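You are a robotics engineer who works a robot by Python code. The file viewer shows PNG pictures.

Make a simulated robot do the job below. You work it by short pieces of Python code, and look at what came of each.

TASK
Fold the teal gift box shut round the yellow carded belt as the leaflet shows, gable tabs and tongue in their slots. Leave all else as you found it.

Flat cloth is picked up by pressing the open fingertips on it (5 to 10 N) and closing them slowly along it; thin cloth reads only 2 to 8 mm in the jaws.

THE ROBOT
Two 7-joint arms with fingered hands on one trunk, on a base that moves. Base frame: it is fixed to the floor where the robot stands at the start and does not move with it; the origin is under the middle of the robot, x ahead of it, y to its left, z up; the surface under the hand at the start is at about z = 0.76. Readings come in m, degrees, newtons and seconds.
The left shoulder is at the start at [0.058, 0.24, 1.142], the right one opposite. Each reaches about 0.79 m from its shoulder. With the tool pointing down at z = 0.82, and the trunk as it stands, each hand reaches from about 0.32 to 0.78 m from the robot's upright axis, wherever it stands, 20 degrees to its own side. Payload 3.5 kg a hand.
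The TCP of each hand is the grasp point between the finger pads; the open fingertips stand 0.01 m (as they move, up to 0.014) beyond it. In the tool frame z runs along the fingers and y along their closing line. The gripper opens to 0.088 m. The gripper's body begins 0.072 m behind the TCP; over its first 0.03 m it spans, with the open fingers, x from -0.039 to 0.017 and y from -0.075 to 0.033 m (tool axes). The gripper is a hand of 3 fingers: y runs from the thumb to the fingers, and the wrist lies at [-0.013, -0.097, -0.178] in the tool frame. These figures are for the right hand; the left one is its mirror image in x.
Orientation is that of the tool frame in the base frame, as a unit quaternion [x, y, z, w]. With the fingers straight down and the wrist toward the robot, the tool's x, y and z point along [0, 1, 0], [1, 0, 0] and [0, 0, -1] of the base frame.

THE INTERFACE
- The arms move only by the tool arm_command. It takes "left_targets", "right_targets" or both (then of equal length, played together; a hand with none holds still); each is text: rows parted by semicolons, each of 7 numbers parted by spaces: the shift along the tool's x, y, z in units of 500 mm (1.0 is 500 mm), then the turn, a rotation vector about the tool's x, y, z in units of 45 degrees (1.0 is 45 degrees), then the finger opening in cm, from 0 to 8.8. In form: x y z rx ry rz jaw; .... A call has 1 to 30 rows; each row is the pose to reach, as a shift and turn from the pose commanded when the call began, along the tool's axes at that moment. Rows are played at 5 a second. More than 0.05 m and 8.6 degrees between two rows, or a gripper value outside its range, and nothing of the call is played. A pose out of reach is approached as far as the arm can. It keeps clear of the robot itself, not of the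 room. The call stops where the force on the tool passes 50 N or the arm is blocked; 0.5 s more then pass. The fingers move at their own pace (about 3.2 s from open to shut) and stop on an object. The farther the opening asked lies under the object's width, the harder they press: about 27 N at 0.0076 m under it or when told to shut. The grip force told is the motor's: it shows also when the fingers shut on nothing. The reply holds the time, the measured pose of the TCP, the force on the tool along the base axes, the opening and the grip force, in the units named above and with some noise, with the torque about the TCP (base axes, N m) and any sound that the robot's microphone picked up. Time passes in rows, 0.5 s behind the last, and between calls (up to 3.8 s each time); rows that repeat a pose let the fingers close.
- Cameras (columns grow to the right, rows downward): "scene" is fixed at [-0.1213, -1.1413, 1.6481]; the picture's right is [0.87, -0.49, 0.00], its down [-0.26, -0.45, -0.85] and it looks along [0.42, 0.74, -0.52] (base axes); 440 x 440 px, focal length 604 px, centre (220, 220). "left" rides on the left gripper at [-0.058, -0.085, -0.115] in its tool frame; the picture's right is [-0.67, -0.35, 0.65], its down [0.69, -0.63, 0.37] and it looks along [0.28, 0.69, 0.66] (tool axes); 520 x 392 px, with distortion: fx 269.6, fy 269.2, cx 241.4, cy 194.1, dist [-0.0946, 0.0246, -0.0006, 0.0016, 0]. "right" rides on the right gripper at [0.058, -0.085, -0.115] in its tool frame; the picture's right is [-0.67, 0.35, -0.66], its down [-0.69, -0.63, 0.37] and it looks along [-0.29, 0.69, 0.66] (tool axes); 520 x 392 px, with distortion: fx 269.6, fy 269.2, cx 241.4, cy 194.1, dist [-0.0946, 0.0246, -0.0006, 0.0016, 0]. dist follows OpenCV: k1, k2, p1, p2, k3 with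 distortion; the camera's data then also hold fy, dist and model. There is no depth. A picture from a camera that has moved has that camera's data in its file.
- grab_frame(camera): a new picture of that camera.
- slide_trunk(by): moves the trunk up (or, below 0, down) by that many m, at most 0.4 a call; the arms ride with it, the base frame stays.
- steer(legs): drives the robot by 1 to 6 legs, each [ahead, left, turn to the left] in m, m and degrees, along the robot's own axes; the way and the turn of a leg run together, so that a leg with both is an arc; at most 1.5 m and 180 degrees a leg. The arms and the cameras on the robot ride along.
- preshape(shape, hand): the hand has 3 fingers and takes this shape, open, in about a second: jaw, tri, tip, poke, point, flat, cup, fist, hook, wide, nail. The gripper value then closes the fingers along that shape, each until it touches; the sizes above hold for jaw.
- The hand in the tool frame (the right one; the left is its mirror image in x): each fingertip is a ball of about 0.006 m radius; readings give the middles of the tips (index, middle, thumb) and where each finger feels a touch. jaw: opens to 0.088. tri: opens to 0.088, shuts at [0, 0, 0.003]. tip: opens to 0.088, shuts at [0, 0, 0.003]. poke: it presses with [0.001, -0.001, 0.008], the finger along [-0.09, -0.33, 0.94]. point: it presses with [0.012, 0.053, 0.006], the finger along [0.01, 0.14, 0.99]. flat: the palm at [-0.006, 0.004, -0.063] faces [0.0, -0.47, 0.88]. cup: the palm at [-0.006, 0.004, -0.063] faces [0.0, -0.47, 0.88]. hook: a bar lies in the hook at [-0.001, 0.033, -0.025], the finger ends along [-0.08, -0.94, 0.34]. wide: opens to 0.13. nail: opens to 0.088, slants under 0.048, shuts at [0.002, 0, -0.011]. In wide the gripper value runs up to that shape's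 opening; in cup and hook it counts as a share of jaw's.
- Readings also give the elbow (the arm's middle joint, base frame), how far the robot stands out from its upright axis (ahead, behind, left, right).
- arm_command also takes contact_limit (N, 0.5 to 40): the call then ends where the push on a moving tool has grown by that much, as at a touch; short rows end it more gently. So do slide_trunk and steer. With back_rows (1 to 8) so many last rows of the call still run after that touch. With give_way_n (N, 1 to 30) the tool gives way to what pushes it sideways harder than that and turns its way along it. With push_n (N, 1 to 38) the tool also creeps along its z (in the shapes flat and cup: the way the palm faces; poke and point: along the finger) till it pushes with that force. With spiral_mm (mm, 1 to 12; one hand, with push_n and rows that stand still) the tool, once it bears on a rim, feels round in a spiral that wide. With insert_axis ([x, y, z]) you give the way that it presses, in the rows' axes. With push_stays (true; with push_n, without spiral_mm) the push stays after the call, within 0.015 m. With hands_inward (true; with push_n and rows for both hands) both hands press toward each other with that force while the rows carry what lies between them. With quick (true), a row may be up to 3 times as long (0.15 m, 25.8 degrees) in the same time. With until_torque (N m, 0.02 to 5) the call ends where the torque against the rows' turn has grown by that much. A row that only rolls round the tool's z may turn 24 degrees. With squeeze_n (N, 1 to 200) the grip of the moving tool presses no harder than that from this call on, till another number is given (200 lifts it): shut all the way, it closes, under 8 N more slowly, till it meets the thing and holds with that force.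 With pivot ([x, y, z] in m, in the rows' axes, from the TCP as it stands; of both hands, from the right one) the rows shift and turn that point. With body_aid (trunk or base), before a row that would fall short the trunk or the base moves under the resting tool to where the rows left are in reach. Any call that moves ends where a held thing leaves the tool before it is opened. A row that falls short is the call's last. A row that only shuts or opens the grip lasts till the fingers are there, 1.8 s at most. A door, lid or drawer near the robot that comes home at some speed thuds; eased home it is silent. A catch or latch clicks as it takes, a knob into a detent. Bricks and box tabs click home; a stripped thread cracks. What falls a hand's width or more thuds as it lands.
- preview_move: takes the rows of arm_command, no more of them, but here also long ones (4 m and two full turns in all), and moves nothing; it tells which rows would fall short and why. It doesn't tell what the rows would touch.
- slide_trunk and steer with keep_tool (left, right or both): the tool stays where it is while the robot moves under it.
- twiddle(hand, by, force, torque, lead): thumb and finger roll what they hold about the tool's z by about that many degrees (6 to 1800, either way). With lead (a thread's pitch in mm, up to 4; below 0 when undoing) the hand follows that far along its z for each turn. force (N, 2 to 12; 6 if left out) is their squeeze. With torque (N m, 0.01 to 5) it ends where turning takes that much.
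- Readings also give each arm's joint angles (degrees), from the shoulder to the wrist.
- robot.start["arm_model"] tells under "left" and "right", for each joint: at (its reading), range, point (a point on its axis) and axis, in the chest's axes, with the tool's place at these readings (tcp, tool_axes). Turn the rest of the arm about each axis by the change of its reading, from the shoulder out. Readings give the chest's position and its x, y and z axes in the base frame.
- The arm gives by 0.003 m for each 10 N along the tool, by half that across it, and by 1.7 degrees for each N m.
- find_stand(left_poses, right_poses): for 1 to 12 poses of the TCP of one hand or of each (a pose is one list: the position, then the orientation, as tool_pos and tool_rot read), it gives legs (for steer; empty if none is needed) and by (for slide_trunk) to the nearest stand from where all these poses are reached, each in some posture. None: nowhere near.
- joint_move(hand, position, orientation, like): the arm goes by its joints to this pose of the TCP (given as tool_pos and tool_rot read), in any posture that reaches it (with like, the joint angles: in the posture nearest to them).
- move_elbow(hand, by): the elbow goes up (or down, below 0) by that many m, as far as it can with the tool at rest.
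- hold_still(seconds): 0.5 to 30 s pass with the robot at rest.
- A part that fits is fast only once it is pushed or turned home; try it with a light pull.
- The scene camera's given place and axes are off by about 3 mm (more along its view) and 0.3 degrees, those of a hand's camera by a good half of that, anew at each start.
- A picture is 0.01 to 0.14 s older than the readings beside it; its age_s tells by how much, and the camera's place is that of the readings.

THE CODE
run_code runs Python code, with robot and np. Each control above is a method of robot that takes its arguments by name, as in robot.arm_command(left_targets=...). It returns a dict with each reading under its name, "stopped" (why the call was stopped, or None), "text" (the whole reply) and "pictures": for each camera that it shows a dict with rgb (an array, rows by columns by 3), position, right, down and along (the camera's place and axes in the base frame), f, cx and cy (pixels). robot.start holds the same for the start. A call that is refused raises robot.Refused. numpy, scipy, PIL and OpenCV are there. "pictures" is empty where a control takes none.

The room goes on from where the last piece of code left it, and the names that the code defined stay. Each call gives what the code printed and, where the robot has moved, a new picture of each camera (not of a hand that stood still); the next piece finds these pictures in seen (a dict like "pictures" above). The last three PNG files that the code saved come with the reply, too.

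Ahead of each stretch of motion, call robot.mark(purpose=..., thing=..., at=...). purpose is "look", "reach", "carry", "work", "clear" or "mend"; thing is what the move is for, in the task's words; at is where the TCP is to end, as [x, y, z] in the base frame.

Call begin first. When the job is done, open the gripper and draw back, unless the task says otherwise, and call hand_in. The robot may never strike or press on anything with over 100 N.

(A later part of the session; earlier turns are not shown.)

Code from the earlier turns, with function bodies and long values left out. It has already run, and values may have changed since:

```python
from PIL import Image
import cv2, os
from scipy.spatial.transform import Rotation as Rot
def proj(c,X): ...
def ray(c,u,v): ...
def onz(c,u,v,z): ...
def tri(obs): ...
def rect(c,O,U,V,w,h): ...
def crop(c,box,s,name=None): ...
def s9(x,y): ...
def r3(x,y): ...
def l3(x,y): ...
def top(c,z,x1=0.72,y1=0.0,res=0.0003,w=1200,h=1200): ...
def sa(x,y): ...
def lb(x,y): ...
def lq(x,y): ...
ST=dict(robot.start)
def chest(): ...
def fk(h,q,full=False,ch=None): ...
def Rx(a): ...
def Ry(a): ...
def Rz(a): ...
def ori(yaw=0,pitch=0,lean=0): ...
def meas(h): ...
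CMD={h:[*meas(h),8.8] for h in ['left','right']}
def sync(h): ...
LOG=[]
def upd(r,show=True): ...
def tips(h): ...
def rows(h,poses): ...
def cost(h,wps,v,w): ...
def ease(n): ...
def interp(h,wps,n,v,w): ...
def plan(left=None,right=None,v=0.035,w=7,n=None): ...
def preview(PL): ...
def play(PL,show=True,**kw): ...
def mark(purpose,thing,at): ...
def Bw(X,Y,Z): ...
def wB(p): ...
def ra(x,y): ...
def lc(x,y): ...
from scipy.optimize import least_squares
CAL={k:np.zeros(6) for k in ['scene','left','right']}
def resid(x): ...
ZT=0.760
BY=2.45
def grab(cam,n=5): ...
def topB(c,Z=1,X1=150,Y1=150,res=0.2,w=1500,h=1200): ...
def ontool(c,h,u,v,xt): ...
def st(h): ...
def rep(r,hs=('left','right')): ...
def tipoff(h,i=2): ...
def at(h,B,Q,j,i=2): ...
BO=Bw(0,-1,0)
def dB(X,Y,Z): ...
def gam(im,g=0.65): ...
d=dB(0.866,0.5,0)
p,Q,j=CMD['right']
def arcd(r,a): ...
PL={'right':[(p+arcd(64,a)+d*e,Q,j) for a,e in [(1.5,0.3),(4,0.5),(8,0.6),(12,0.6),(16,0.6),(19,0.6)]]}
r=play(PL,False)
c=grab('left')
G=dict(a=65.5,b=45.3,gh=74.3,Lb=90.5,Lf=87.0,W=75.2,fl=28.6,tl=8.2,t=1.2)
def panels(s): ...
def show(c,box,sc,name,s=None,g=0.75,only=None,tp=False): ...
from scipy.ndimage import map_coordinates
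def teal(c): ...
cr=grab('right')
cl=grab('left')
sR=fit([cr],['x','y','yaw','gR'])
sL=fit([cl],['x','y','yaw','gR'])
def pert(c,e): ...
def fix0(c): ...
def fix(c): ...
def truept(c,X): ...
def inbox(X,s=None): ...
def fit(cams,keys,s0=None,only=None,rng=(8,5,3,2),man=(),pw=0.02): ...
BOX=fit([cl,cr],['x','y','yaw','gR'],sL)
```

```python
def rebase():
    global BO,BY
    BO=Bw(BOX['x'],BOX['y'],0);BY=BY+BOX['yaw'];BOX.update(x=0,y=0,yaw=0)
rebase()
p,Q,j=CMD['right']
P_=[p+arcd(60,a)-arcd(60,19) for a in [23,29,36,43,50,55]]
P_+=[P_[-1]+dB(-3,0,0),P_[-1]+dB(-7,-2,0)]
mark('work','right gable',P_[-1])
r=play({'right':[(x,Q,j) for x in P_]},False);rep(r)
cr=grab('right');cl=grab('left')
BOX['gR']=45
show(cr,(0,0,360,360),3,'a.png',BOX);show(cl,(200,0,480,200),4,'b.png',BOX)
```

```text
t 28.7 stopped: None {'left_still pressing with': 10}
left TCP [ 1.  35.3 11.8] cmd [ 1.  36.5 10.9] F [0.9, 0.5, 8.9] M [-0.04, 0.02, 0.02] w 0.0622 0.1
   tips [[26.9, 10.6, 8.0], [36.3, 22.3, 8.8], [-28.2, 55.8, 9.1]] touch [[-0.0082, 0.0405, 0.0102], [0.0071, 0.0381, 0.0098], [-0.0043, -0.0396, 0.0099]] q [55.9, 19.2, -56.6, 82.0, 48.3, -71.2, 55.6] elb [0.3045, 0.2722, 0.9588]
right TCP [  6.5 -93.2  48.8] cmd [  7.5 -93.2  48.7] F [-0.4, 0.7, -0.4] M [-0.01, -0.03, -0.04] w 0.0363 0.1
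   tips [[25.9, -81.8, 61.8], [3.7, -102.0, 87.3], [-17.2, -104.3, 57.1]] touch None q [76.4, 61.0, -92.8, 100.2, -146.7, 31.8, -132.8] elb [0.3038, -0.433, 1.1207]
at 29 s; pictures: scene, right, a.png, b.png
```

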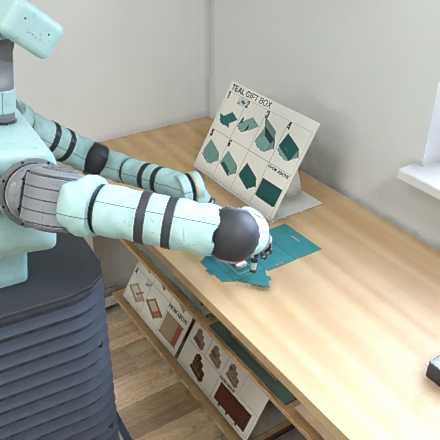

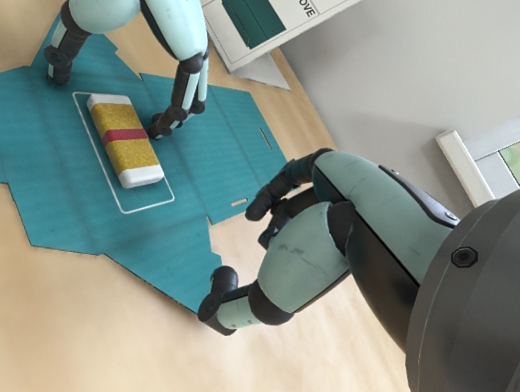

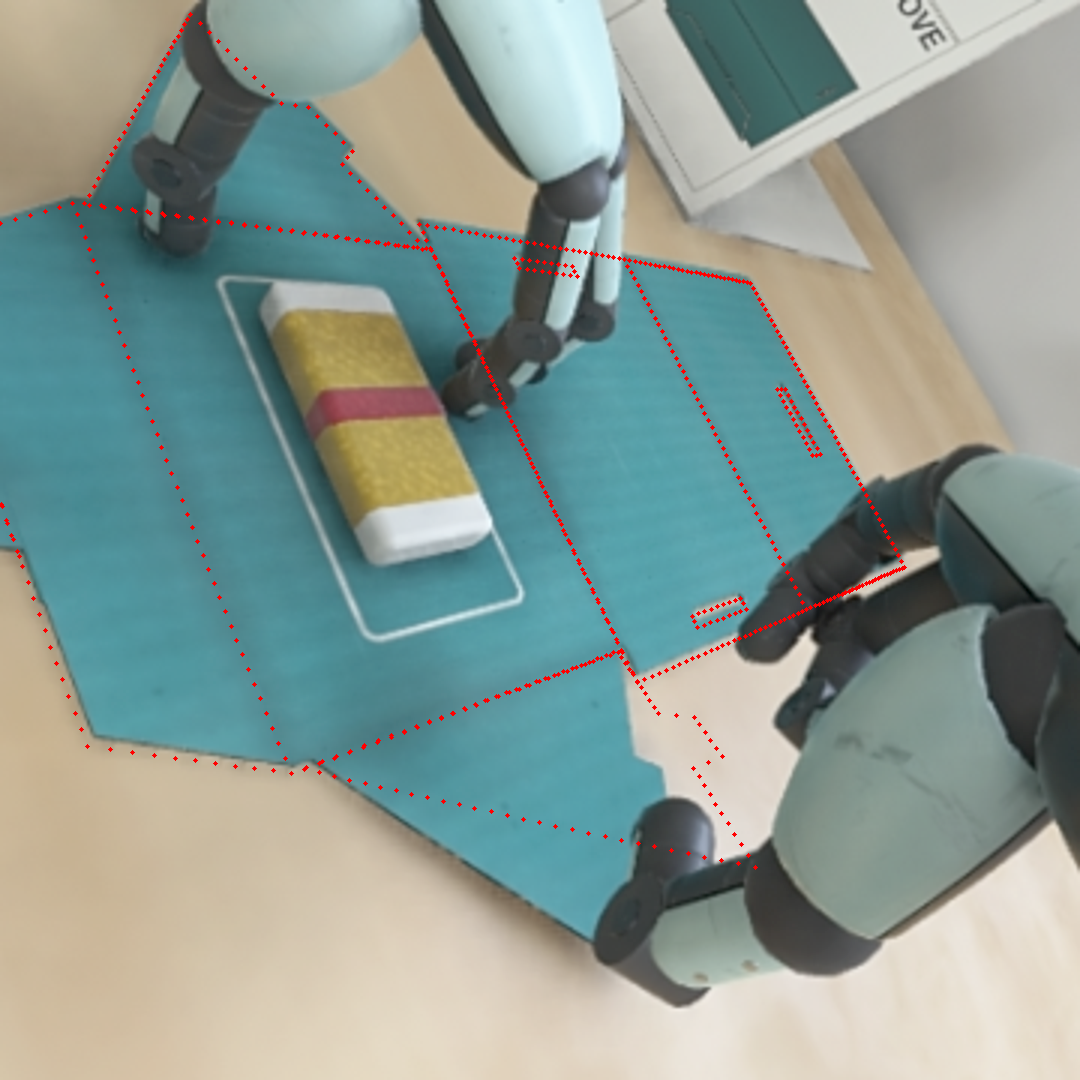

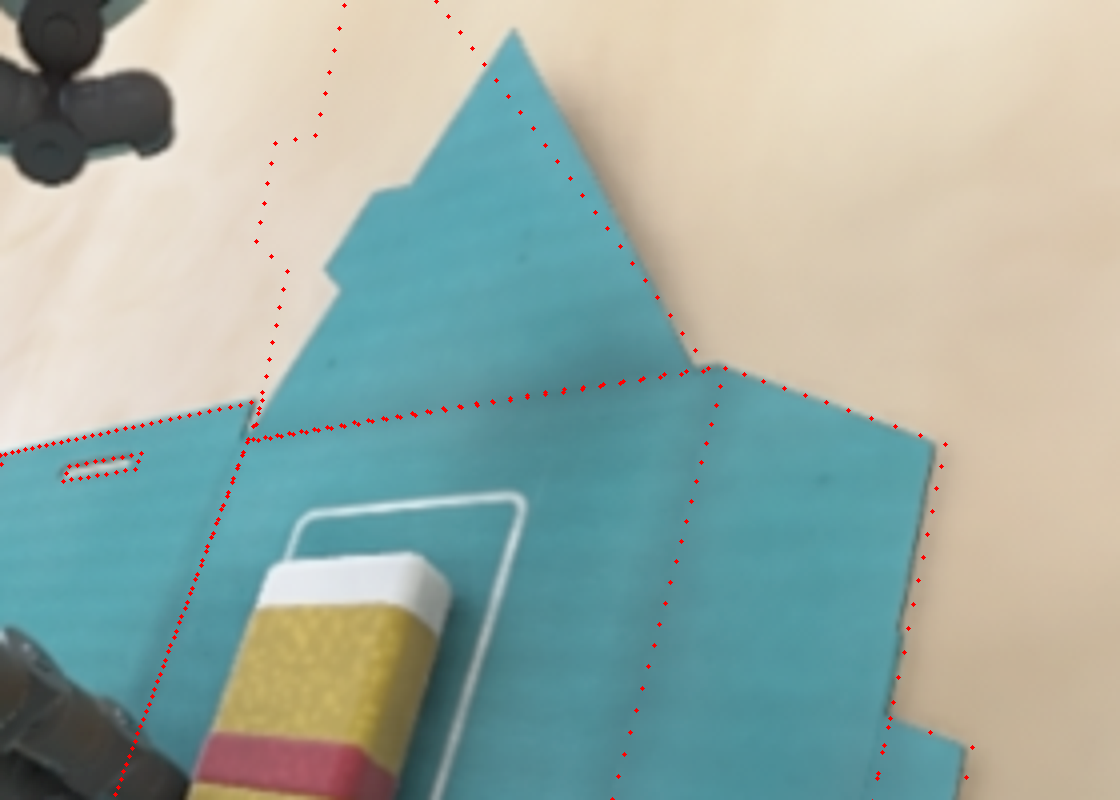

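```python
BOX['gR']=5
BOX=fit([cl,cr],['x','y','yaw','gR'],BOX)
show(cl,(200,0,480,200),4,'b.png',BOX)
print(LOG[-1]['text'])
```

```text
fit {'x': 0.25, 'y': 0.83, 'yaw': 0.28, 'gR': 8.64} [156, 144] rms 0.39 [[0.5, 0.2, 1.0, -0.1, 0.2, 0.0], [-0.3, -0.0, -0.3, -0.1, -0.0, -0.2]]
clock: 28.7
left_tool_pos: [0.5321, -0.0377, 0.7718]
left_tool_rot: [0.876, 0.482, 0.003, 0.001]
left_wrist_force: [0.9, 0.5, 8.9]
left_still pressing with: 10
left_moment: [-0.04, 0.02, 0.02]
left_gripper_width: 0.0622
left_gripper_force: 0.1
left_shape: jaw
left_fingertips: [[-0.0047, 0.0355, 0.0039], [0.0103, 0.0362, 0.0032], [-0.0006, -0.0357, 0.0025]]
left_touch: [[-0.0082, 0.0405, 0.0102], [0.0071, 0.0381, 0.0098], [-0.0043, -0.0396, 0.0099]]
left_joint angles: [55.9, 19.2, -56.6, 82.0, 48.3, -71.2, 55.6]
left_elbow: [0.3045, 0.2722, 0.9588]
right_tool_pos: [0.5459, -0.1656, 0.8088]
right_tool_rot: [0.48, 0.876, 0.038, 0.02]
right_wrist_force: [-0.4, 0.7, -0.4]
right_moment: [-0.01, -0.03, -0.04]
right_gripper_width: 0.0363
right_gripper_force: 0.1
right_shape: nail
right_fingertips: [[0.0006, 0.0236, -0.011], [-0.0063, -0.0033, -0.0389], [0.0017, -0.0253, -0.0105]]
right_joint angles: [76.4, 61.0, -92.8, 100.2, -146.7, 31.8, -132.8]
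right_elbow: [0.3038, -0.433, 1.1207]
right joints allow a turn about the tool's z of: [20.0, -10.0]
trunk travel left (down, up): [-0.223, 0.231]
robot x, y, heading: [0.0017, 0.0011, -0.2]
stands out: [0.594, 0.23, 0.34, 0.508]
chest position: [0.0157, -0.0004, 1.1469]
chest axes: [[0.9896, 0.0001, -0.1441], [0.0, 1.0, 0.0007], [0.1441, -0.0007, 0.9896]]
at 29 s; pictures: b.png
```

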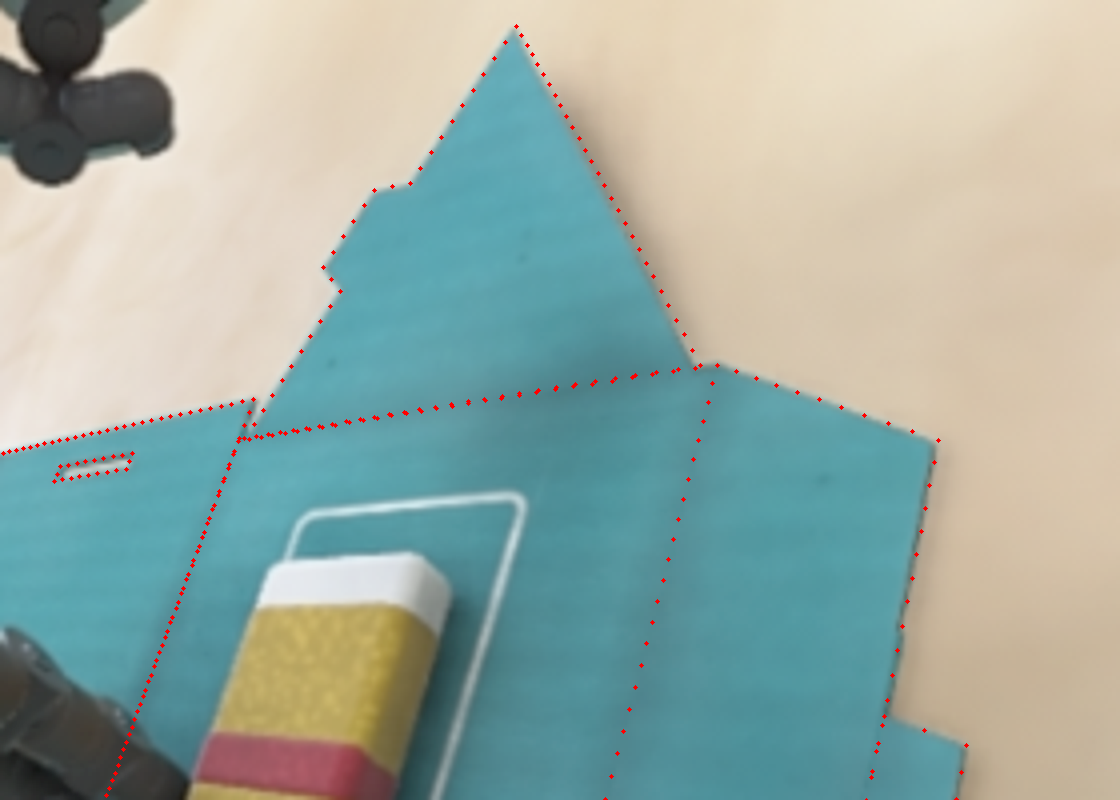

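```python
rebase()
Q=ori(BY+30,8)
w=at('right',(0,-151,7.0),Q,3.6)
mark('reach','right gable',w[0])
r=play(plan(right=[at('right',(-3,-148,28),Q,3.6),w],v=0.012),False);rep(r,['right'])
cr=grab('right');cl=grab('left')
BOX=fit([cl,cr],['x','y','yaw','gR'],BOX)
print(inbox(truept(cr,tips('right'))).round(1))
show(cr,(130,160,310,340),5,'a.png',BOX);show(cl,(270,0,420,110),8,'b.png')
```

```text
t 30.7 stopped: None {'left_still pressing with': 10}
right TCP [  23.5 -139.6   -1.3] cmd [ 2.380e+01 -1.392e+02  1.000e-01] F [-0.3, 0.4, -0.3] M [0.0, -0.02, 0.02] w 0.0363 0.0
   tips [[42.1, -128.2, 12.9], [19.0, -149.2, 36.8], [-0.4, -151.3, 5.6]] touch [None, None, [0.0009, -0.0259, -0.005]] q [69.4, 59.8, -92.6, 88.4, -145.0, 16.6, -134.4] elb [0.293, -0.4322, 1.0886]
fit {'x': -0.41, 'y': -1.19, 'yaw': -0.08, 'gR': 9.3} [154, 129] rms 0.34 [[1.0, -0.5, 0.9, -0.1, 0.2, -0.0], [-0.7, -0.7, 0.2, -0.1, -0.1, -0.1]]
[[  42.5 -126.1   12.4]
 [  19.4 -147.1   36.4]
 [   0.  -149.3    5.2]]
at 31 s; pictures: scene, right, a.png, b.png
```

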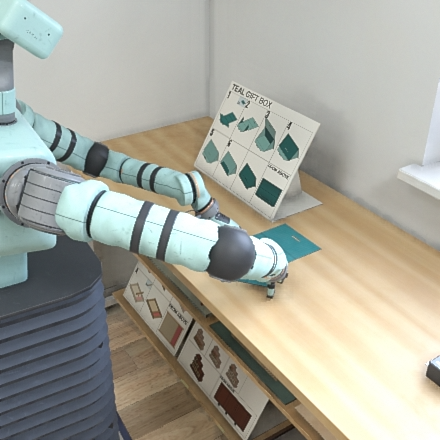

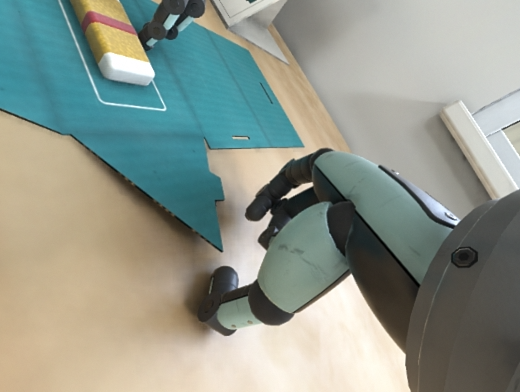

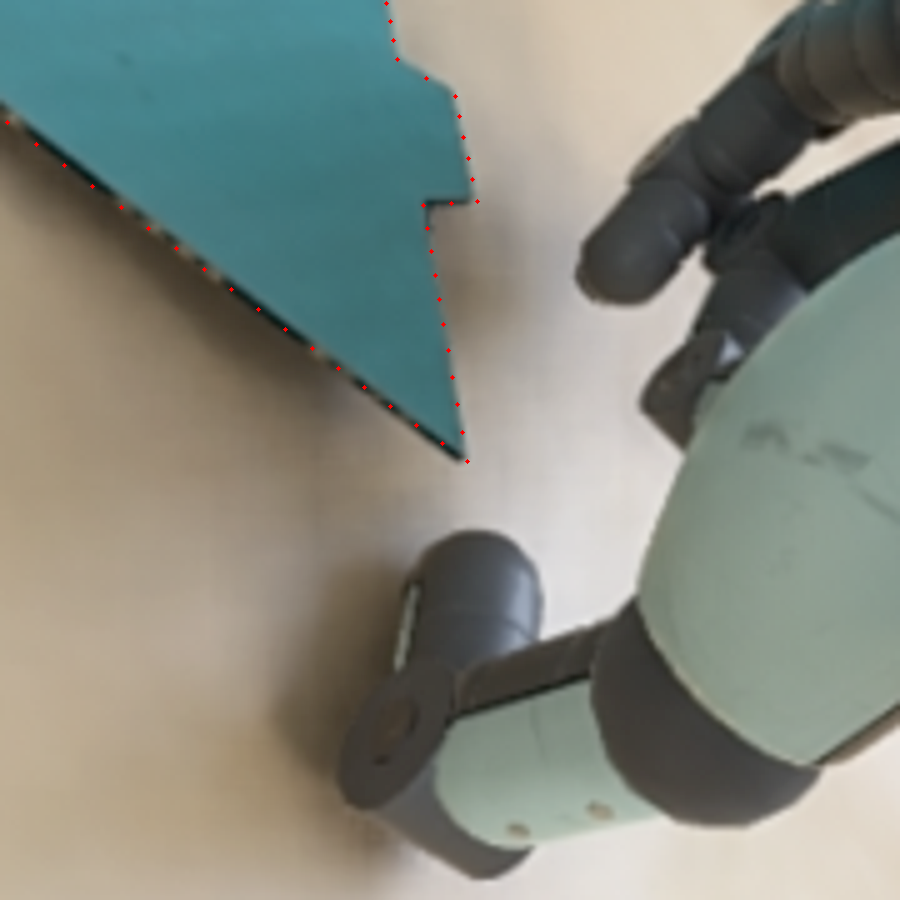

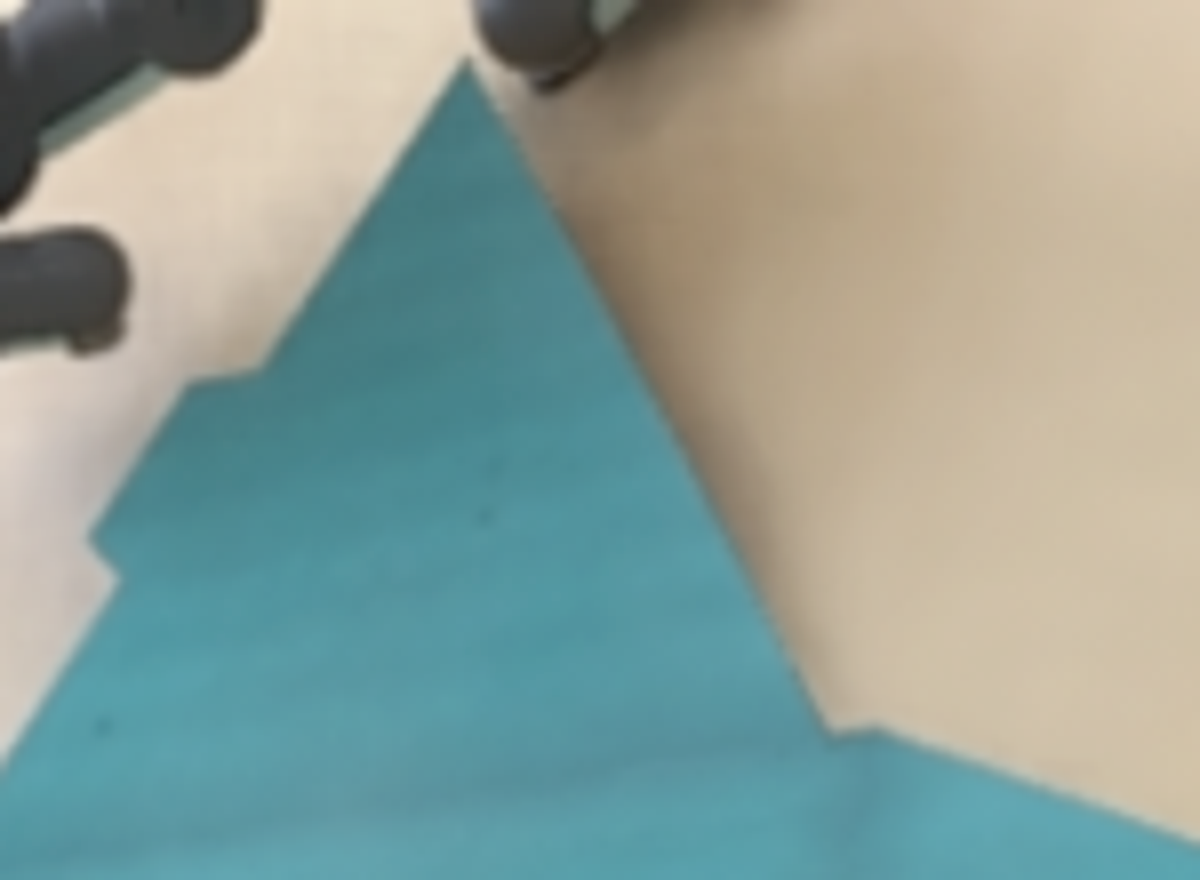

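```python
def handcaps(h,j,shape):
    o=j*5+6
    if shape=='nail' and j<4.8:
        th=[(0,-o,-12),(0,-o-20,-20),(0,-26-o*0.7,-50),(0,-15,-80)]
        ix=[(0,o,-11),(1,o+13,-13),(3,30+o*0.68,-30),(5,27,-63)]
    else:
        th=[(0,-o,2),(0,-o*0.75-16,-16),(0,-22-o*0.5,-45),(0,-15,-80)]
        ix=[(5 if shape=='jaw' else 0,o,3),(4,o*0.8+12,-8),(5,22+o*0.55,-28),(5,27,-63)]
    md=[(x-14,y,z) for x,y,z in ix] if shape=='jaw' else [(-6,-3,-39),(-7,6,-28),(-8,26,-27),(-9,27,-63)]
    C_=[(th[0],th[1],7),(th[1],th[2],8),(th[2],th[3],13)]+[(f[i],f[i+1],7) for f in (ix,md) for i in range(3)]
    C_+=[((-3,24,-66),(-10,-30,-110),16),((-13,-45,-126),(-13,-97,-178),38),((60,-92,-122),(62,-97,-127),22)]
    P_=[];R_=[]
    for a,b,r_ in C_:
        for f in np.linspace(0,1,7): P_.append(np.array(a)*(1-f)+np.array(b)*f);R_.append(r_)
    P_=np.array(P_)*[1 if h=='right' else -1,1,1]
    return P_/1000,np.array(R_)/1000
def handpts(h,pose,shape=None):
    P_,R_=handcaps(h,pose[2],shape or ST[h+'_shape']);return P_@pose[1].T+pose[0],R_
def clear(PL):
    n=len(next(iter(PL.values())));out=[]
    for i in range(n):
        (A,ra_),(B,rb_)=[handpts(h,PL[h][i] if h in PL else CMD[h]) for h in ('left','right')]
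        out.append(int(1000*(np.linalg.norm(A[:,None]-B[None],axis=2)-ra_[:,None]-rb_[None]).min()))
    print('hand-hand',out)
    for h in PL: print(h,'table',[int(1000*((lambda a:(a[0][:,2]-a[1]).min())(handpts(h,x))-ZT)) for x in PL[h]])
def gball(th,r,sg=-1,X=0,off=7.2):
    c,s=np.cos(np.radians(th)),np.sin(np.radians(th));return (X,sg*(65.5+r*c+off*s),0.7+r*s-off*c)
seq=[((0,-146,7.3),30,8),((0,-141,7.6),30,8),((0,-136,8.5),30,8),(gball(16,66),30,9),(gball(23,63),32,11),(gball(32,61),35,13),(gball(42,60),39,16),(gball(53,59),43,19),(gball(64,58),47,22),(gball(75,58),51,25),(gball(86,58),55,27),(gball(95,58),58,29),(gball(102,58),60,30),(gball(105,58),60,30)]
PL={'right':[at('right',b,ori(BY+y,p_),3.6) for b,y,p_ in seq]}
clear(PL);pv=preview(PL)
clear({'right':[at('right',gball(t_,58),ori(BY+y,p_),3.6) for t_,y,p_ in [(115,60,30),(125,60,30),(125,60,45),(135,60,45),(135,30,30),(135,90,50)]]})
```

```text
hand-hand [106, 101, 96, 91, 85, 79, 73, 65, 57, 47, 35, 26, 19, 16]
right table [1, 2, 3, 6, 13, 21, 30, 38, 43, 47, 50, 50, 49, 49]
every row is in reach
right fingertips at the last pose, as now bent (base frame): [[0.556, -0.092, 0.842], [0.547, -0.129, 0.853], [0.538, -0.13, 0.818]]
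hand-hand [6, -3, 10, 0, 13, 5]
right table [47, 43, 37, 32, 37, 30]
at 31 s; pictures: scene
```

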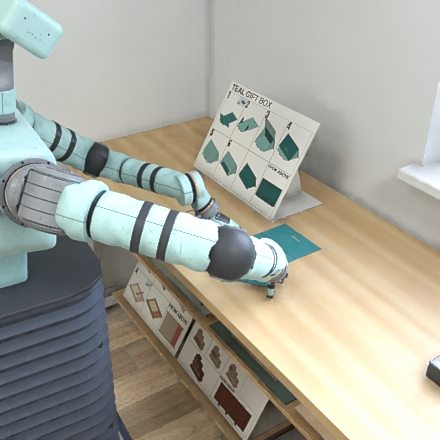

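```python
PL={'right':[at('right',b,ori(BY+30,8+(p_-8)*0.6),3.6) for b,y,p_ in seq]}
clear(PL);pv=preview(PL)
def look(keys,cams=('left','right'),**kw):
    global BOX,cl,cr
    cs=[grab(k,4) for k in cams]
    for c in cs:
        if c['name']=='left': cl=c
        if c['name']=='right': cr=c
    BOX=fit(cs,keys,BOX,**kw)
    for c in cs:
        if c['name']!='scene': print(c['name'],'tips seen',inbox(truept(c,tips(c['name']))).round(1).tolist())
if 'every row' in pv['text']:
    mark('work','right gable',PL['right'][-1][0])
    r=play(PL,False);rep(r)
    BOX['gR']=105;look(['x','y','yaw'])
    show(cr,(0,0,360,392),3,'a.png',BOX);show(cl,(140,0,480,200),4,'b.png',BOX)
```

```text
hand-hand [106, 101, 96, 91, 87, 84, 80, 75, 69, 62, 54, 46, 40, 37]
right table [1, 2, 3, 6, 13, 21, 30, 38, 44, 49, 52, 53, 53, 52]
every row is in reach
right fingertips at the last pose, as now bent (base frame): [[0.576, -0.105, 0.835], [0.551, -0.131, 0.852], [0.538, -0.13, 0.818]]
t 33.8 stopped: None {'left_still pressing with': 10}
left TCP [ 0.9 34.5 11.8] cmd [ 1.  35.7 10.9] F [1.2, 0.7, 10.6] M [-0.03, 0.05, 0.07] w 0.0622 0.9
   tips [[26.7, 9.6, 8.0], [36.2, 21.3, 8.8], [-28.2, 55.1, 9.1]] touch [[-0.0075, 0.0407, 0.0095], [0.0068, 0.0381, 0.0097], [-0.0041, -0.0406, 0.0094]] q [55.9, 19.1, -56.7, 81.9, 48.3, -71.1, 55.5] elb [0.3045, 0.2722, 0.9588]
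right TCP [ 24.  -46.1  58.4] cmd [ 24.6 -45.2  57.9] F [0.4, 0.4, 0.0] M [0.01, 0.01, 0.03] w 0.0377 0.0
   tips [[39.3, -36.6, 77.2], [12.2, -60.0, 93.5], [-1.1, -59.0, 60.2]] touch [None, None, [0.0061, -0.0208, -0.0056]] q [45.5, 49.6, -53.9, 100.8, -163.8, 37.3, -150.1] elb [0.2462, -0.4275, 0.9934]
fit {'x': 0.97, 'y': -0.27, 'yaw': 0.0} [145, 123] rms 0.41 [[0.2, -0.2, 1.8, -0.2, 0.0, -0.1], [-1.4, 0.1, -0.7, -0.2, -0.2, -0.3]]
left tips seen [[26.8, 9.8, 6.6], [36.2, 21.5, 7.3], [-28.2, 55.2, 7.8]]
right tips seen [[36.9, -36.0, 75.7], [9.8, -59.4, 92.1], [-3.5, -58.6, 58.9]]
at 34 s; pictures: scene, right, a.png, b.png
```

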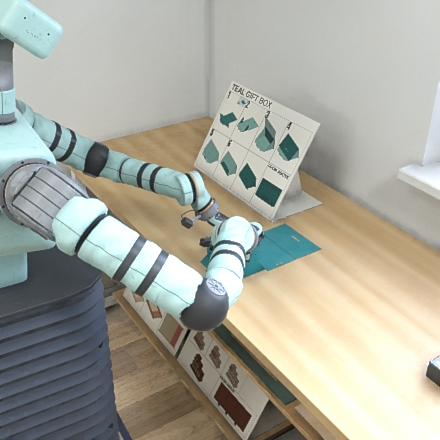

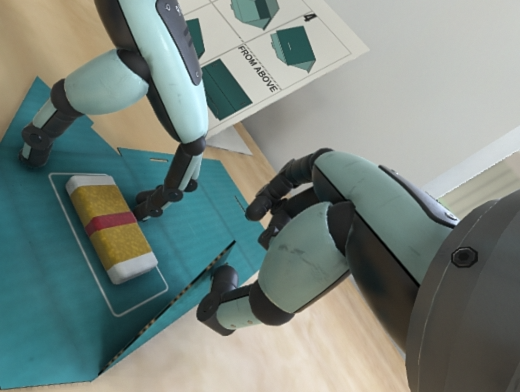

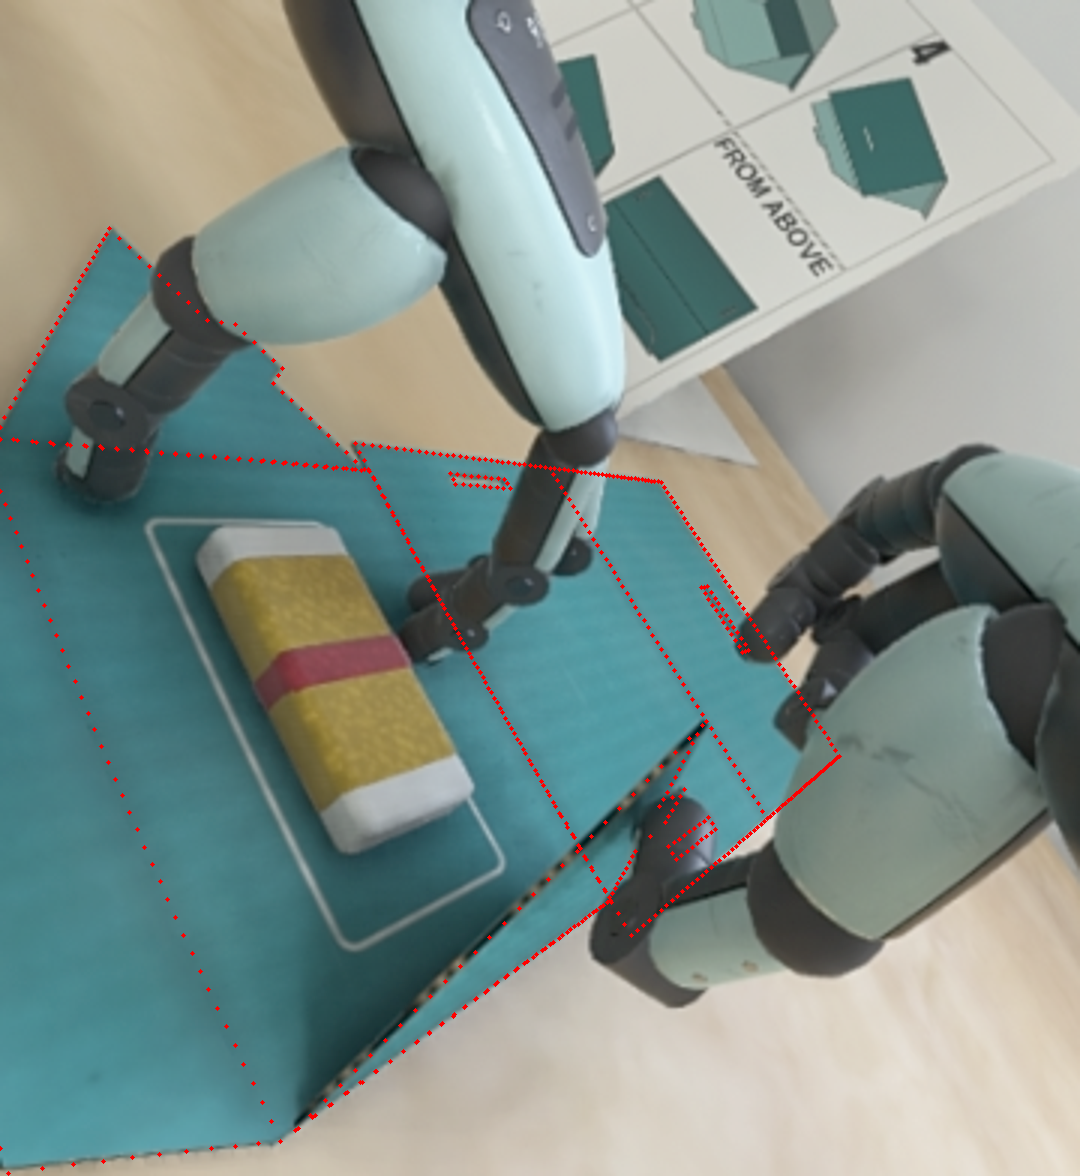

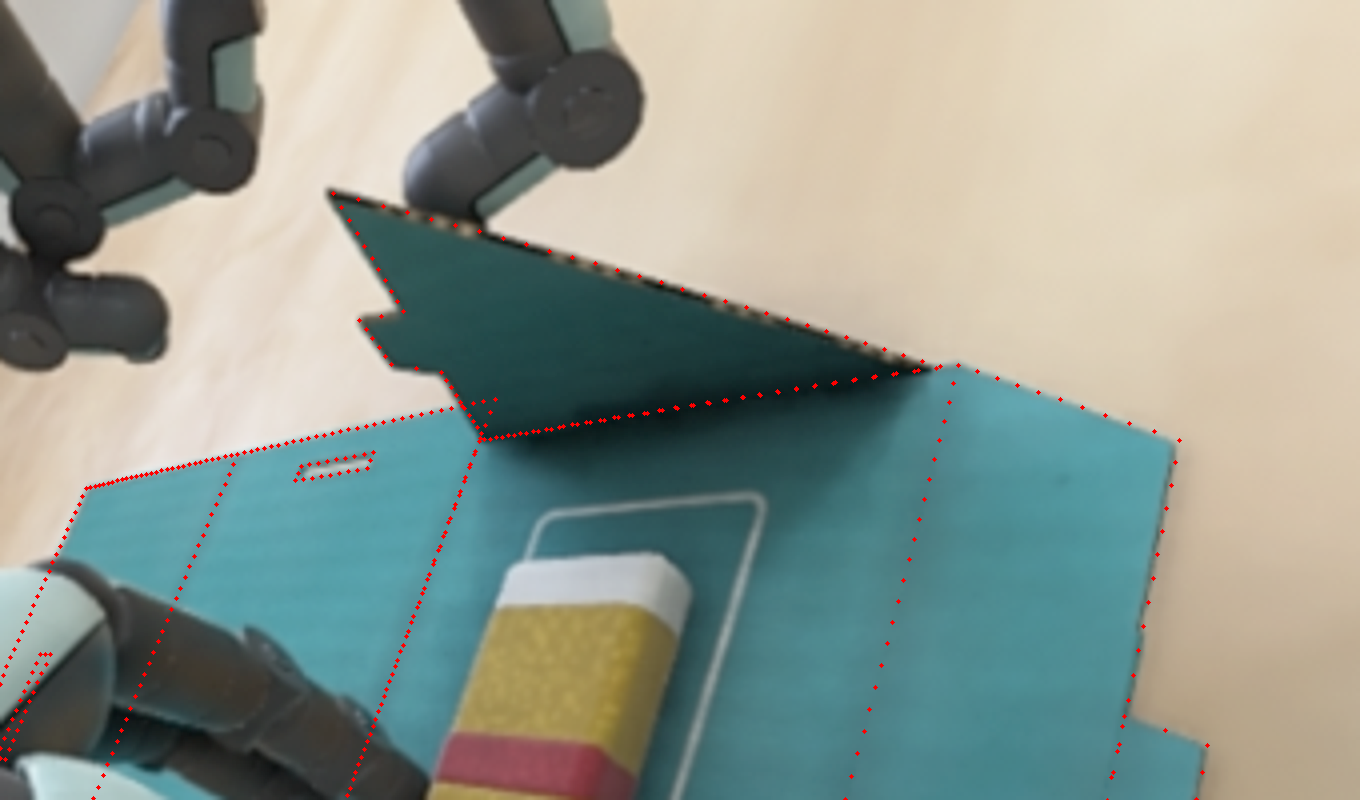

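```python
Q=CMD['right'][1]
TO=np.array([0.0017,-0.0253,-0.0105])
def atn(h,B,Q,j=3.6): return (Bw(*B)-Q@(TO*[1 if h=='right' else -1,1,1]),Q,j)
PL={'right':[atn('right',gball(t_,58,X=1),Q) for t_ in [101,93,84,78]]}
mark('work','right gable',PL['right'][-1][0])
r=play(PL,False);rep(r,['right'])
BOX['gR']=82;look(['x','y','yaw','gR'])
show(cr,(0,0,360,392),3,'a.png',BOX);show(cl,(140,0,480,200),4,'b.png',BOX)
```

```text
t 35.1 stopped: None {'left_still pressing with': 10}
right TCP [ 25.2 -74.9  52.3] cmd [ 25.6 -72.4  55.3] F [0.2, 0.2, -0.2] M [0.02, 0.0, -0.02] w 0.0367 0.1
   tips [[40.5, -65.4, 71.1], [13.4, -88.9, 87.3], [1.3, -87.4, 53.0]] touch None q [44.9, 53.2, -54.5, 99.4, -159.1, 31.9, -150.8] elb [0.2434, -0.4379, 1.0013]
fit {'x': 0.84, 'y': -0.83, 'yaw': 0.06, 'gR': 75.37} [150, 113] rms 0.43 [[0.5, -0.8, 1.8, -0.2, 0.1, -0.0], [-1.2, -0.9, -0.7, -0.1, -0.1, -0.3]]
left tips seen [[26.7, 9.7, 6.5], [36.2, 21.4, 7.3], [-28.2, 55.2, 7.8]]
right tips seen [[38.4, -63.5, 70.6], [11.4, -86.9, 87.0], [-0.9, -85.6, 52.7]]
at 35 s; pictures: scene, right, a.png, b.png
```

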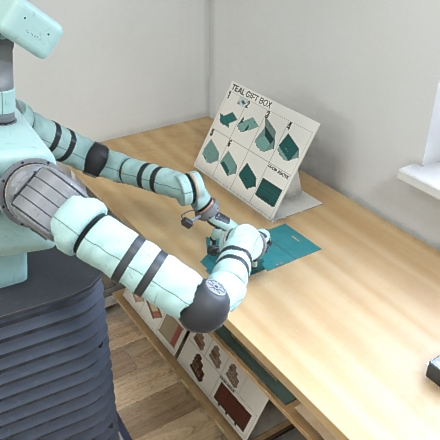

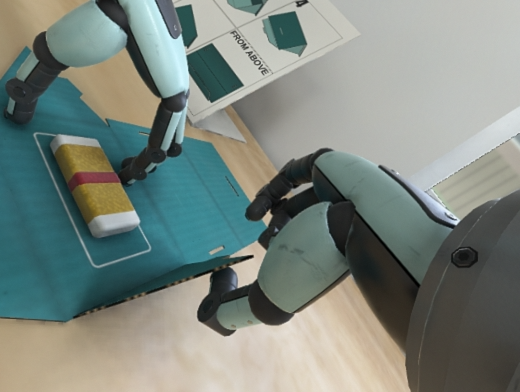

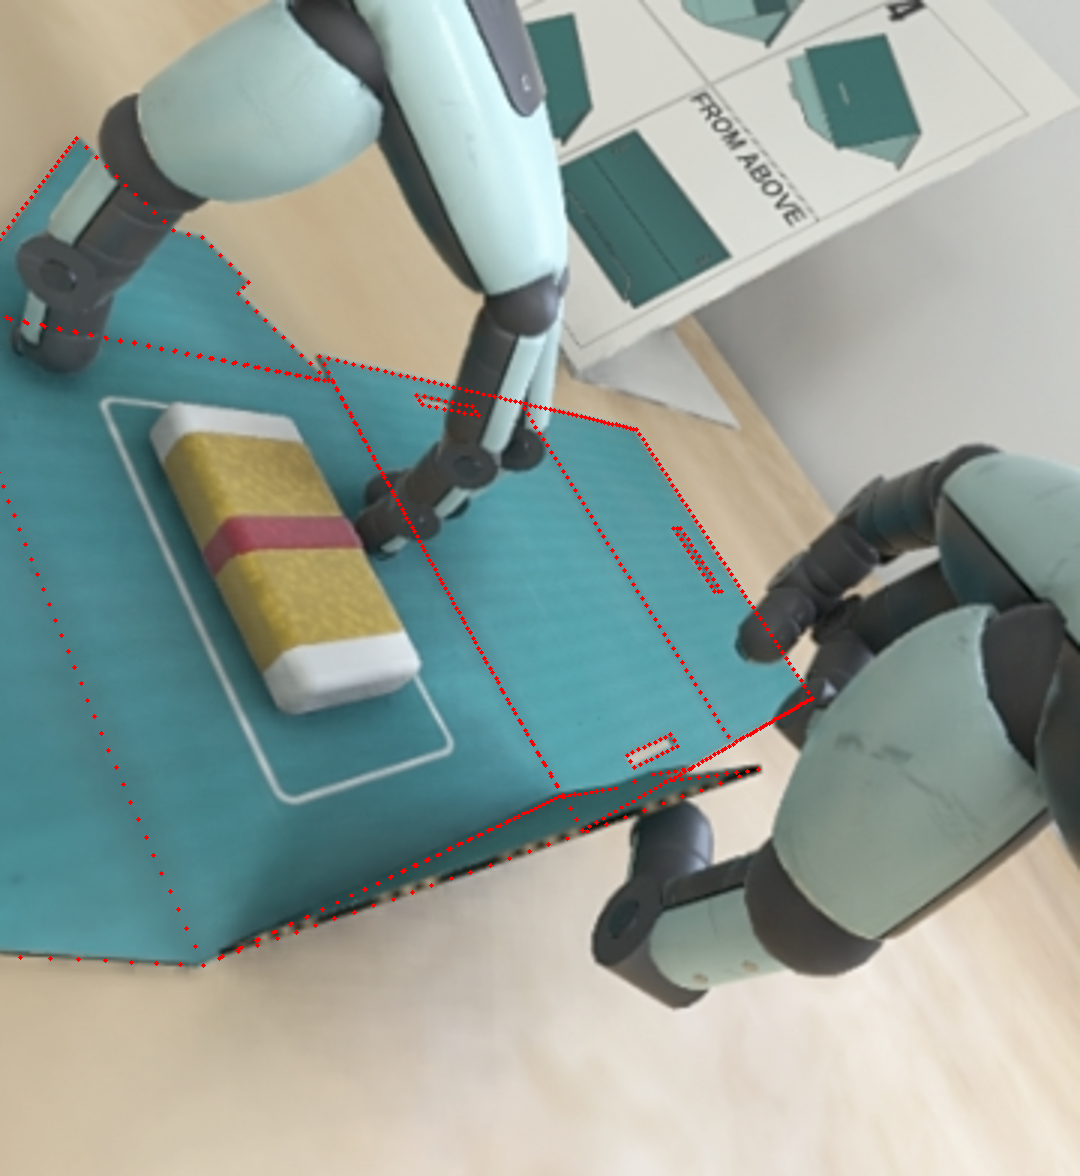

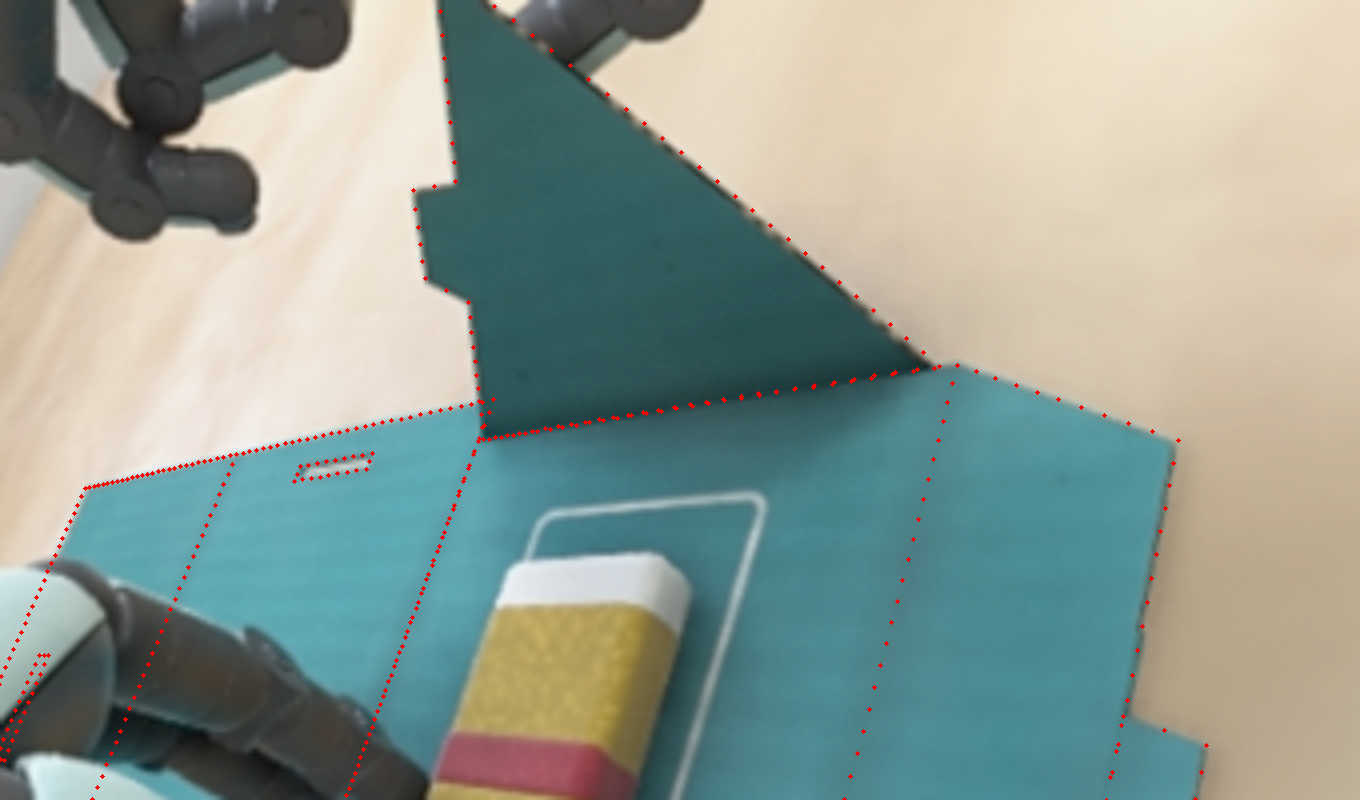

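```python
PL={'right':[atn('right',gball(t_,58,X=1),Q) for t_ in [73,65,58,54]]}
mark('work','right gable',PL['right'][-1][0])
r=play(PL,False);rep(r,['right'])
BOX['gR']=65;look(['x','y','yaw','gR'],rng=(12,8,5,3,2))
show(cr,(0,0,360,392),3,'a.png',BOX);show(cl,(140,0,480,200),4,'b.png',BOX)
```

```text
t 36.1 stopped: None {'left_still pressing with': 10}
right TCP [ 26.3 -92.6  39.9] cmd [ 25.6 -93.2  42.8] F [0.7, 0.6, 0.2] M [0.01, 0.01, 0.01] w 0.0367 0.0
   tips [[41.6, -83.1, 58.7], [14.5, -106.6, 74.9], [2.3, -105.1, 40.6]] touch None q [44.0, 54.9, -55.3, 97.4, -156.1, 27.3, -151.2] elb [0.2348, -0.4475, 1.0064]
fit {'x': -0.39, 'y': -0.42, 'yaw': -0.09, 'gR': 53.6} [150, 110] rms 0.37 [[0.8, -0.2, 0.9, -0.1, 0.1, -0.0], [-0.7, -0.2, 0.1, -0.1, -0.1, -0.2]]
left tips seen [[26.9, 9.7, 6.6], [36.3, 21.4, 7.3], [-28.1, 55.1, 7.9]]
right tips seen [[41.9, -82.3, 58.0], [14.9, -105.8, 74.3], [2.6, -104.5, 40.0]]
at 36 s; pictures: scene, right, a.png, b.png
```

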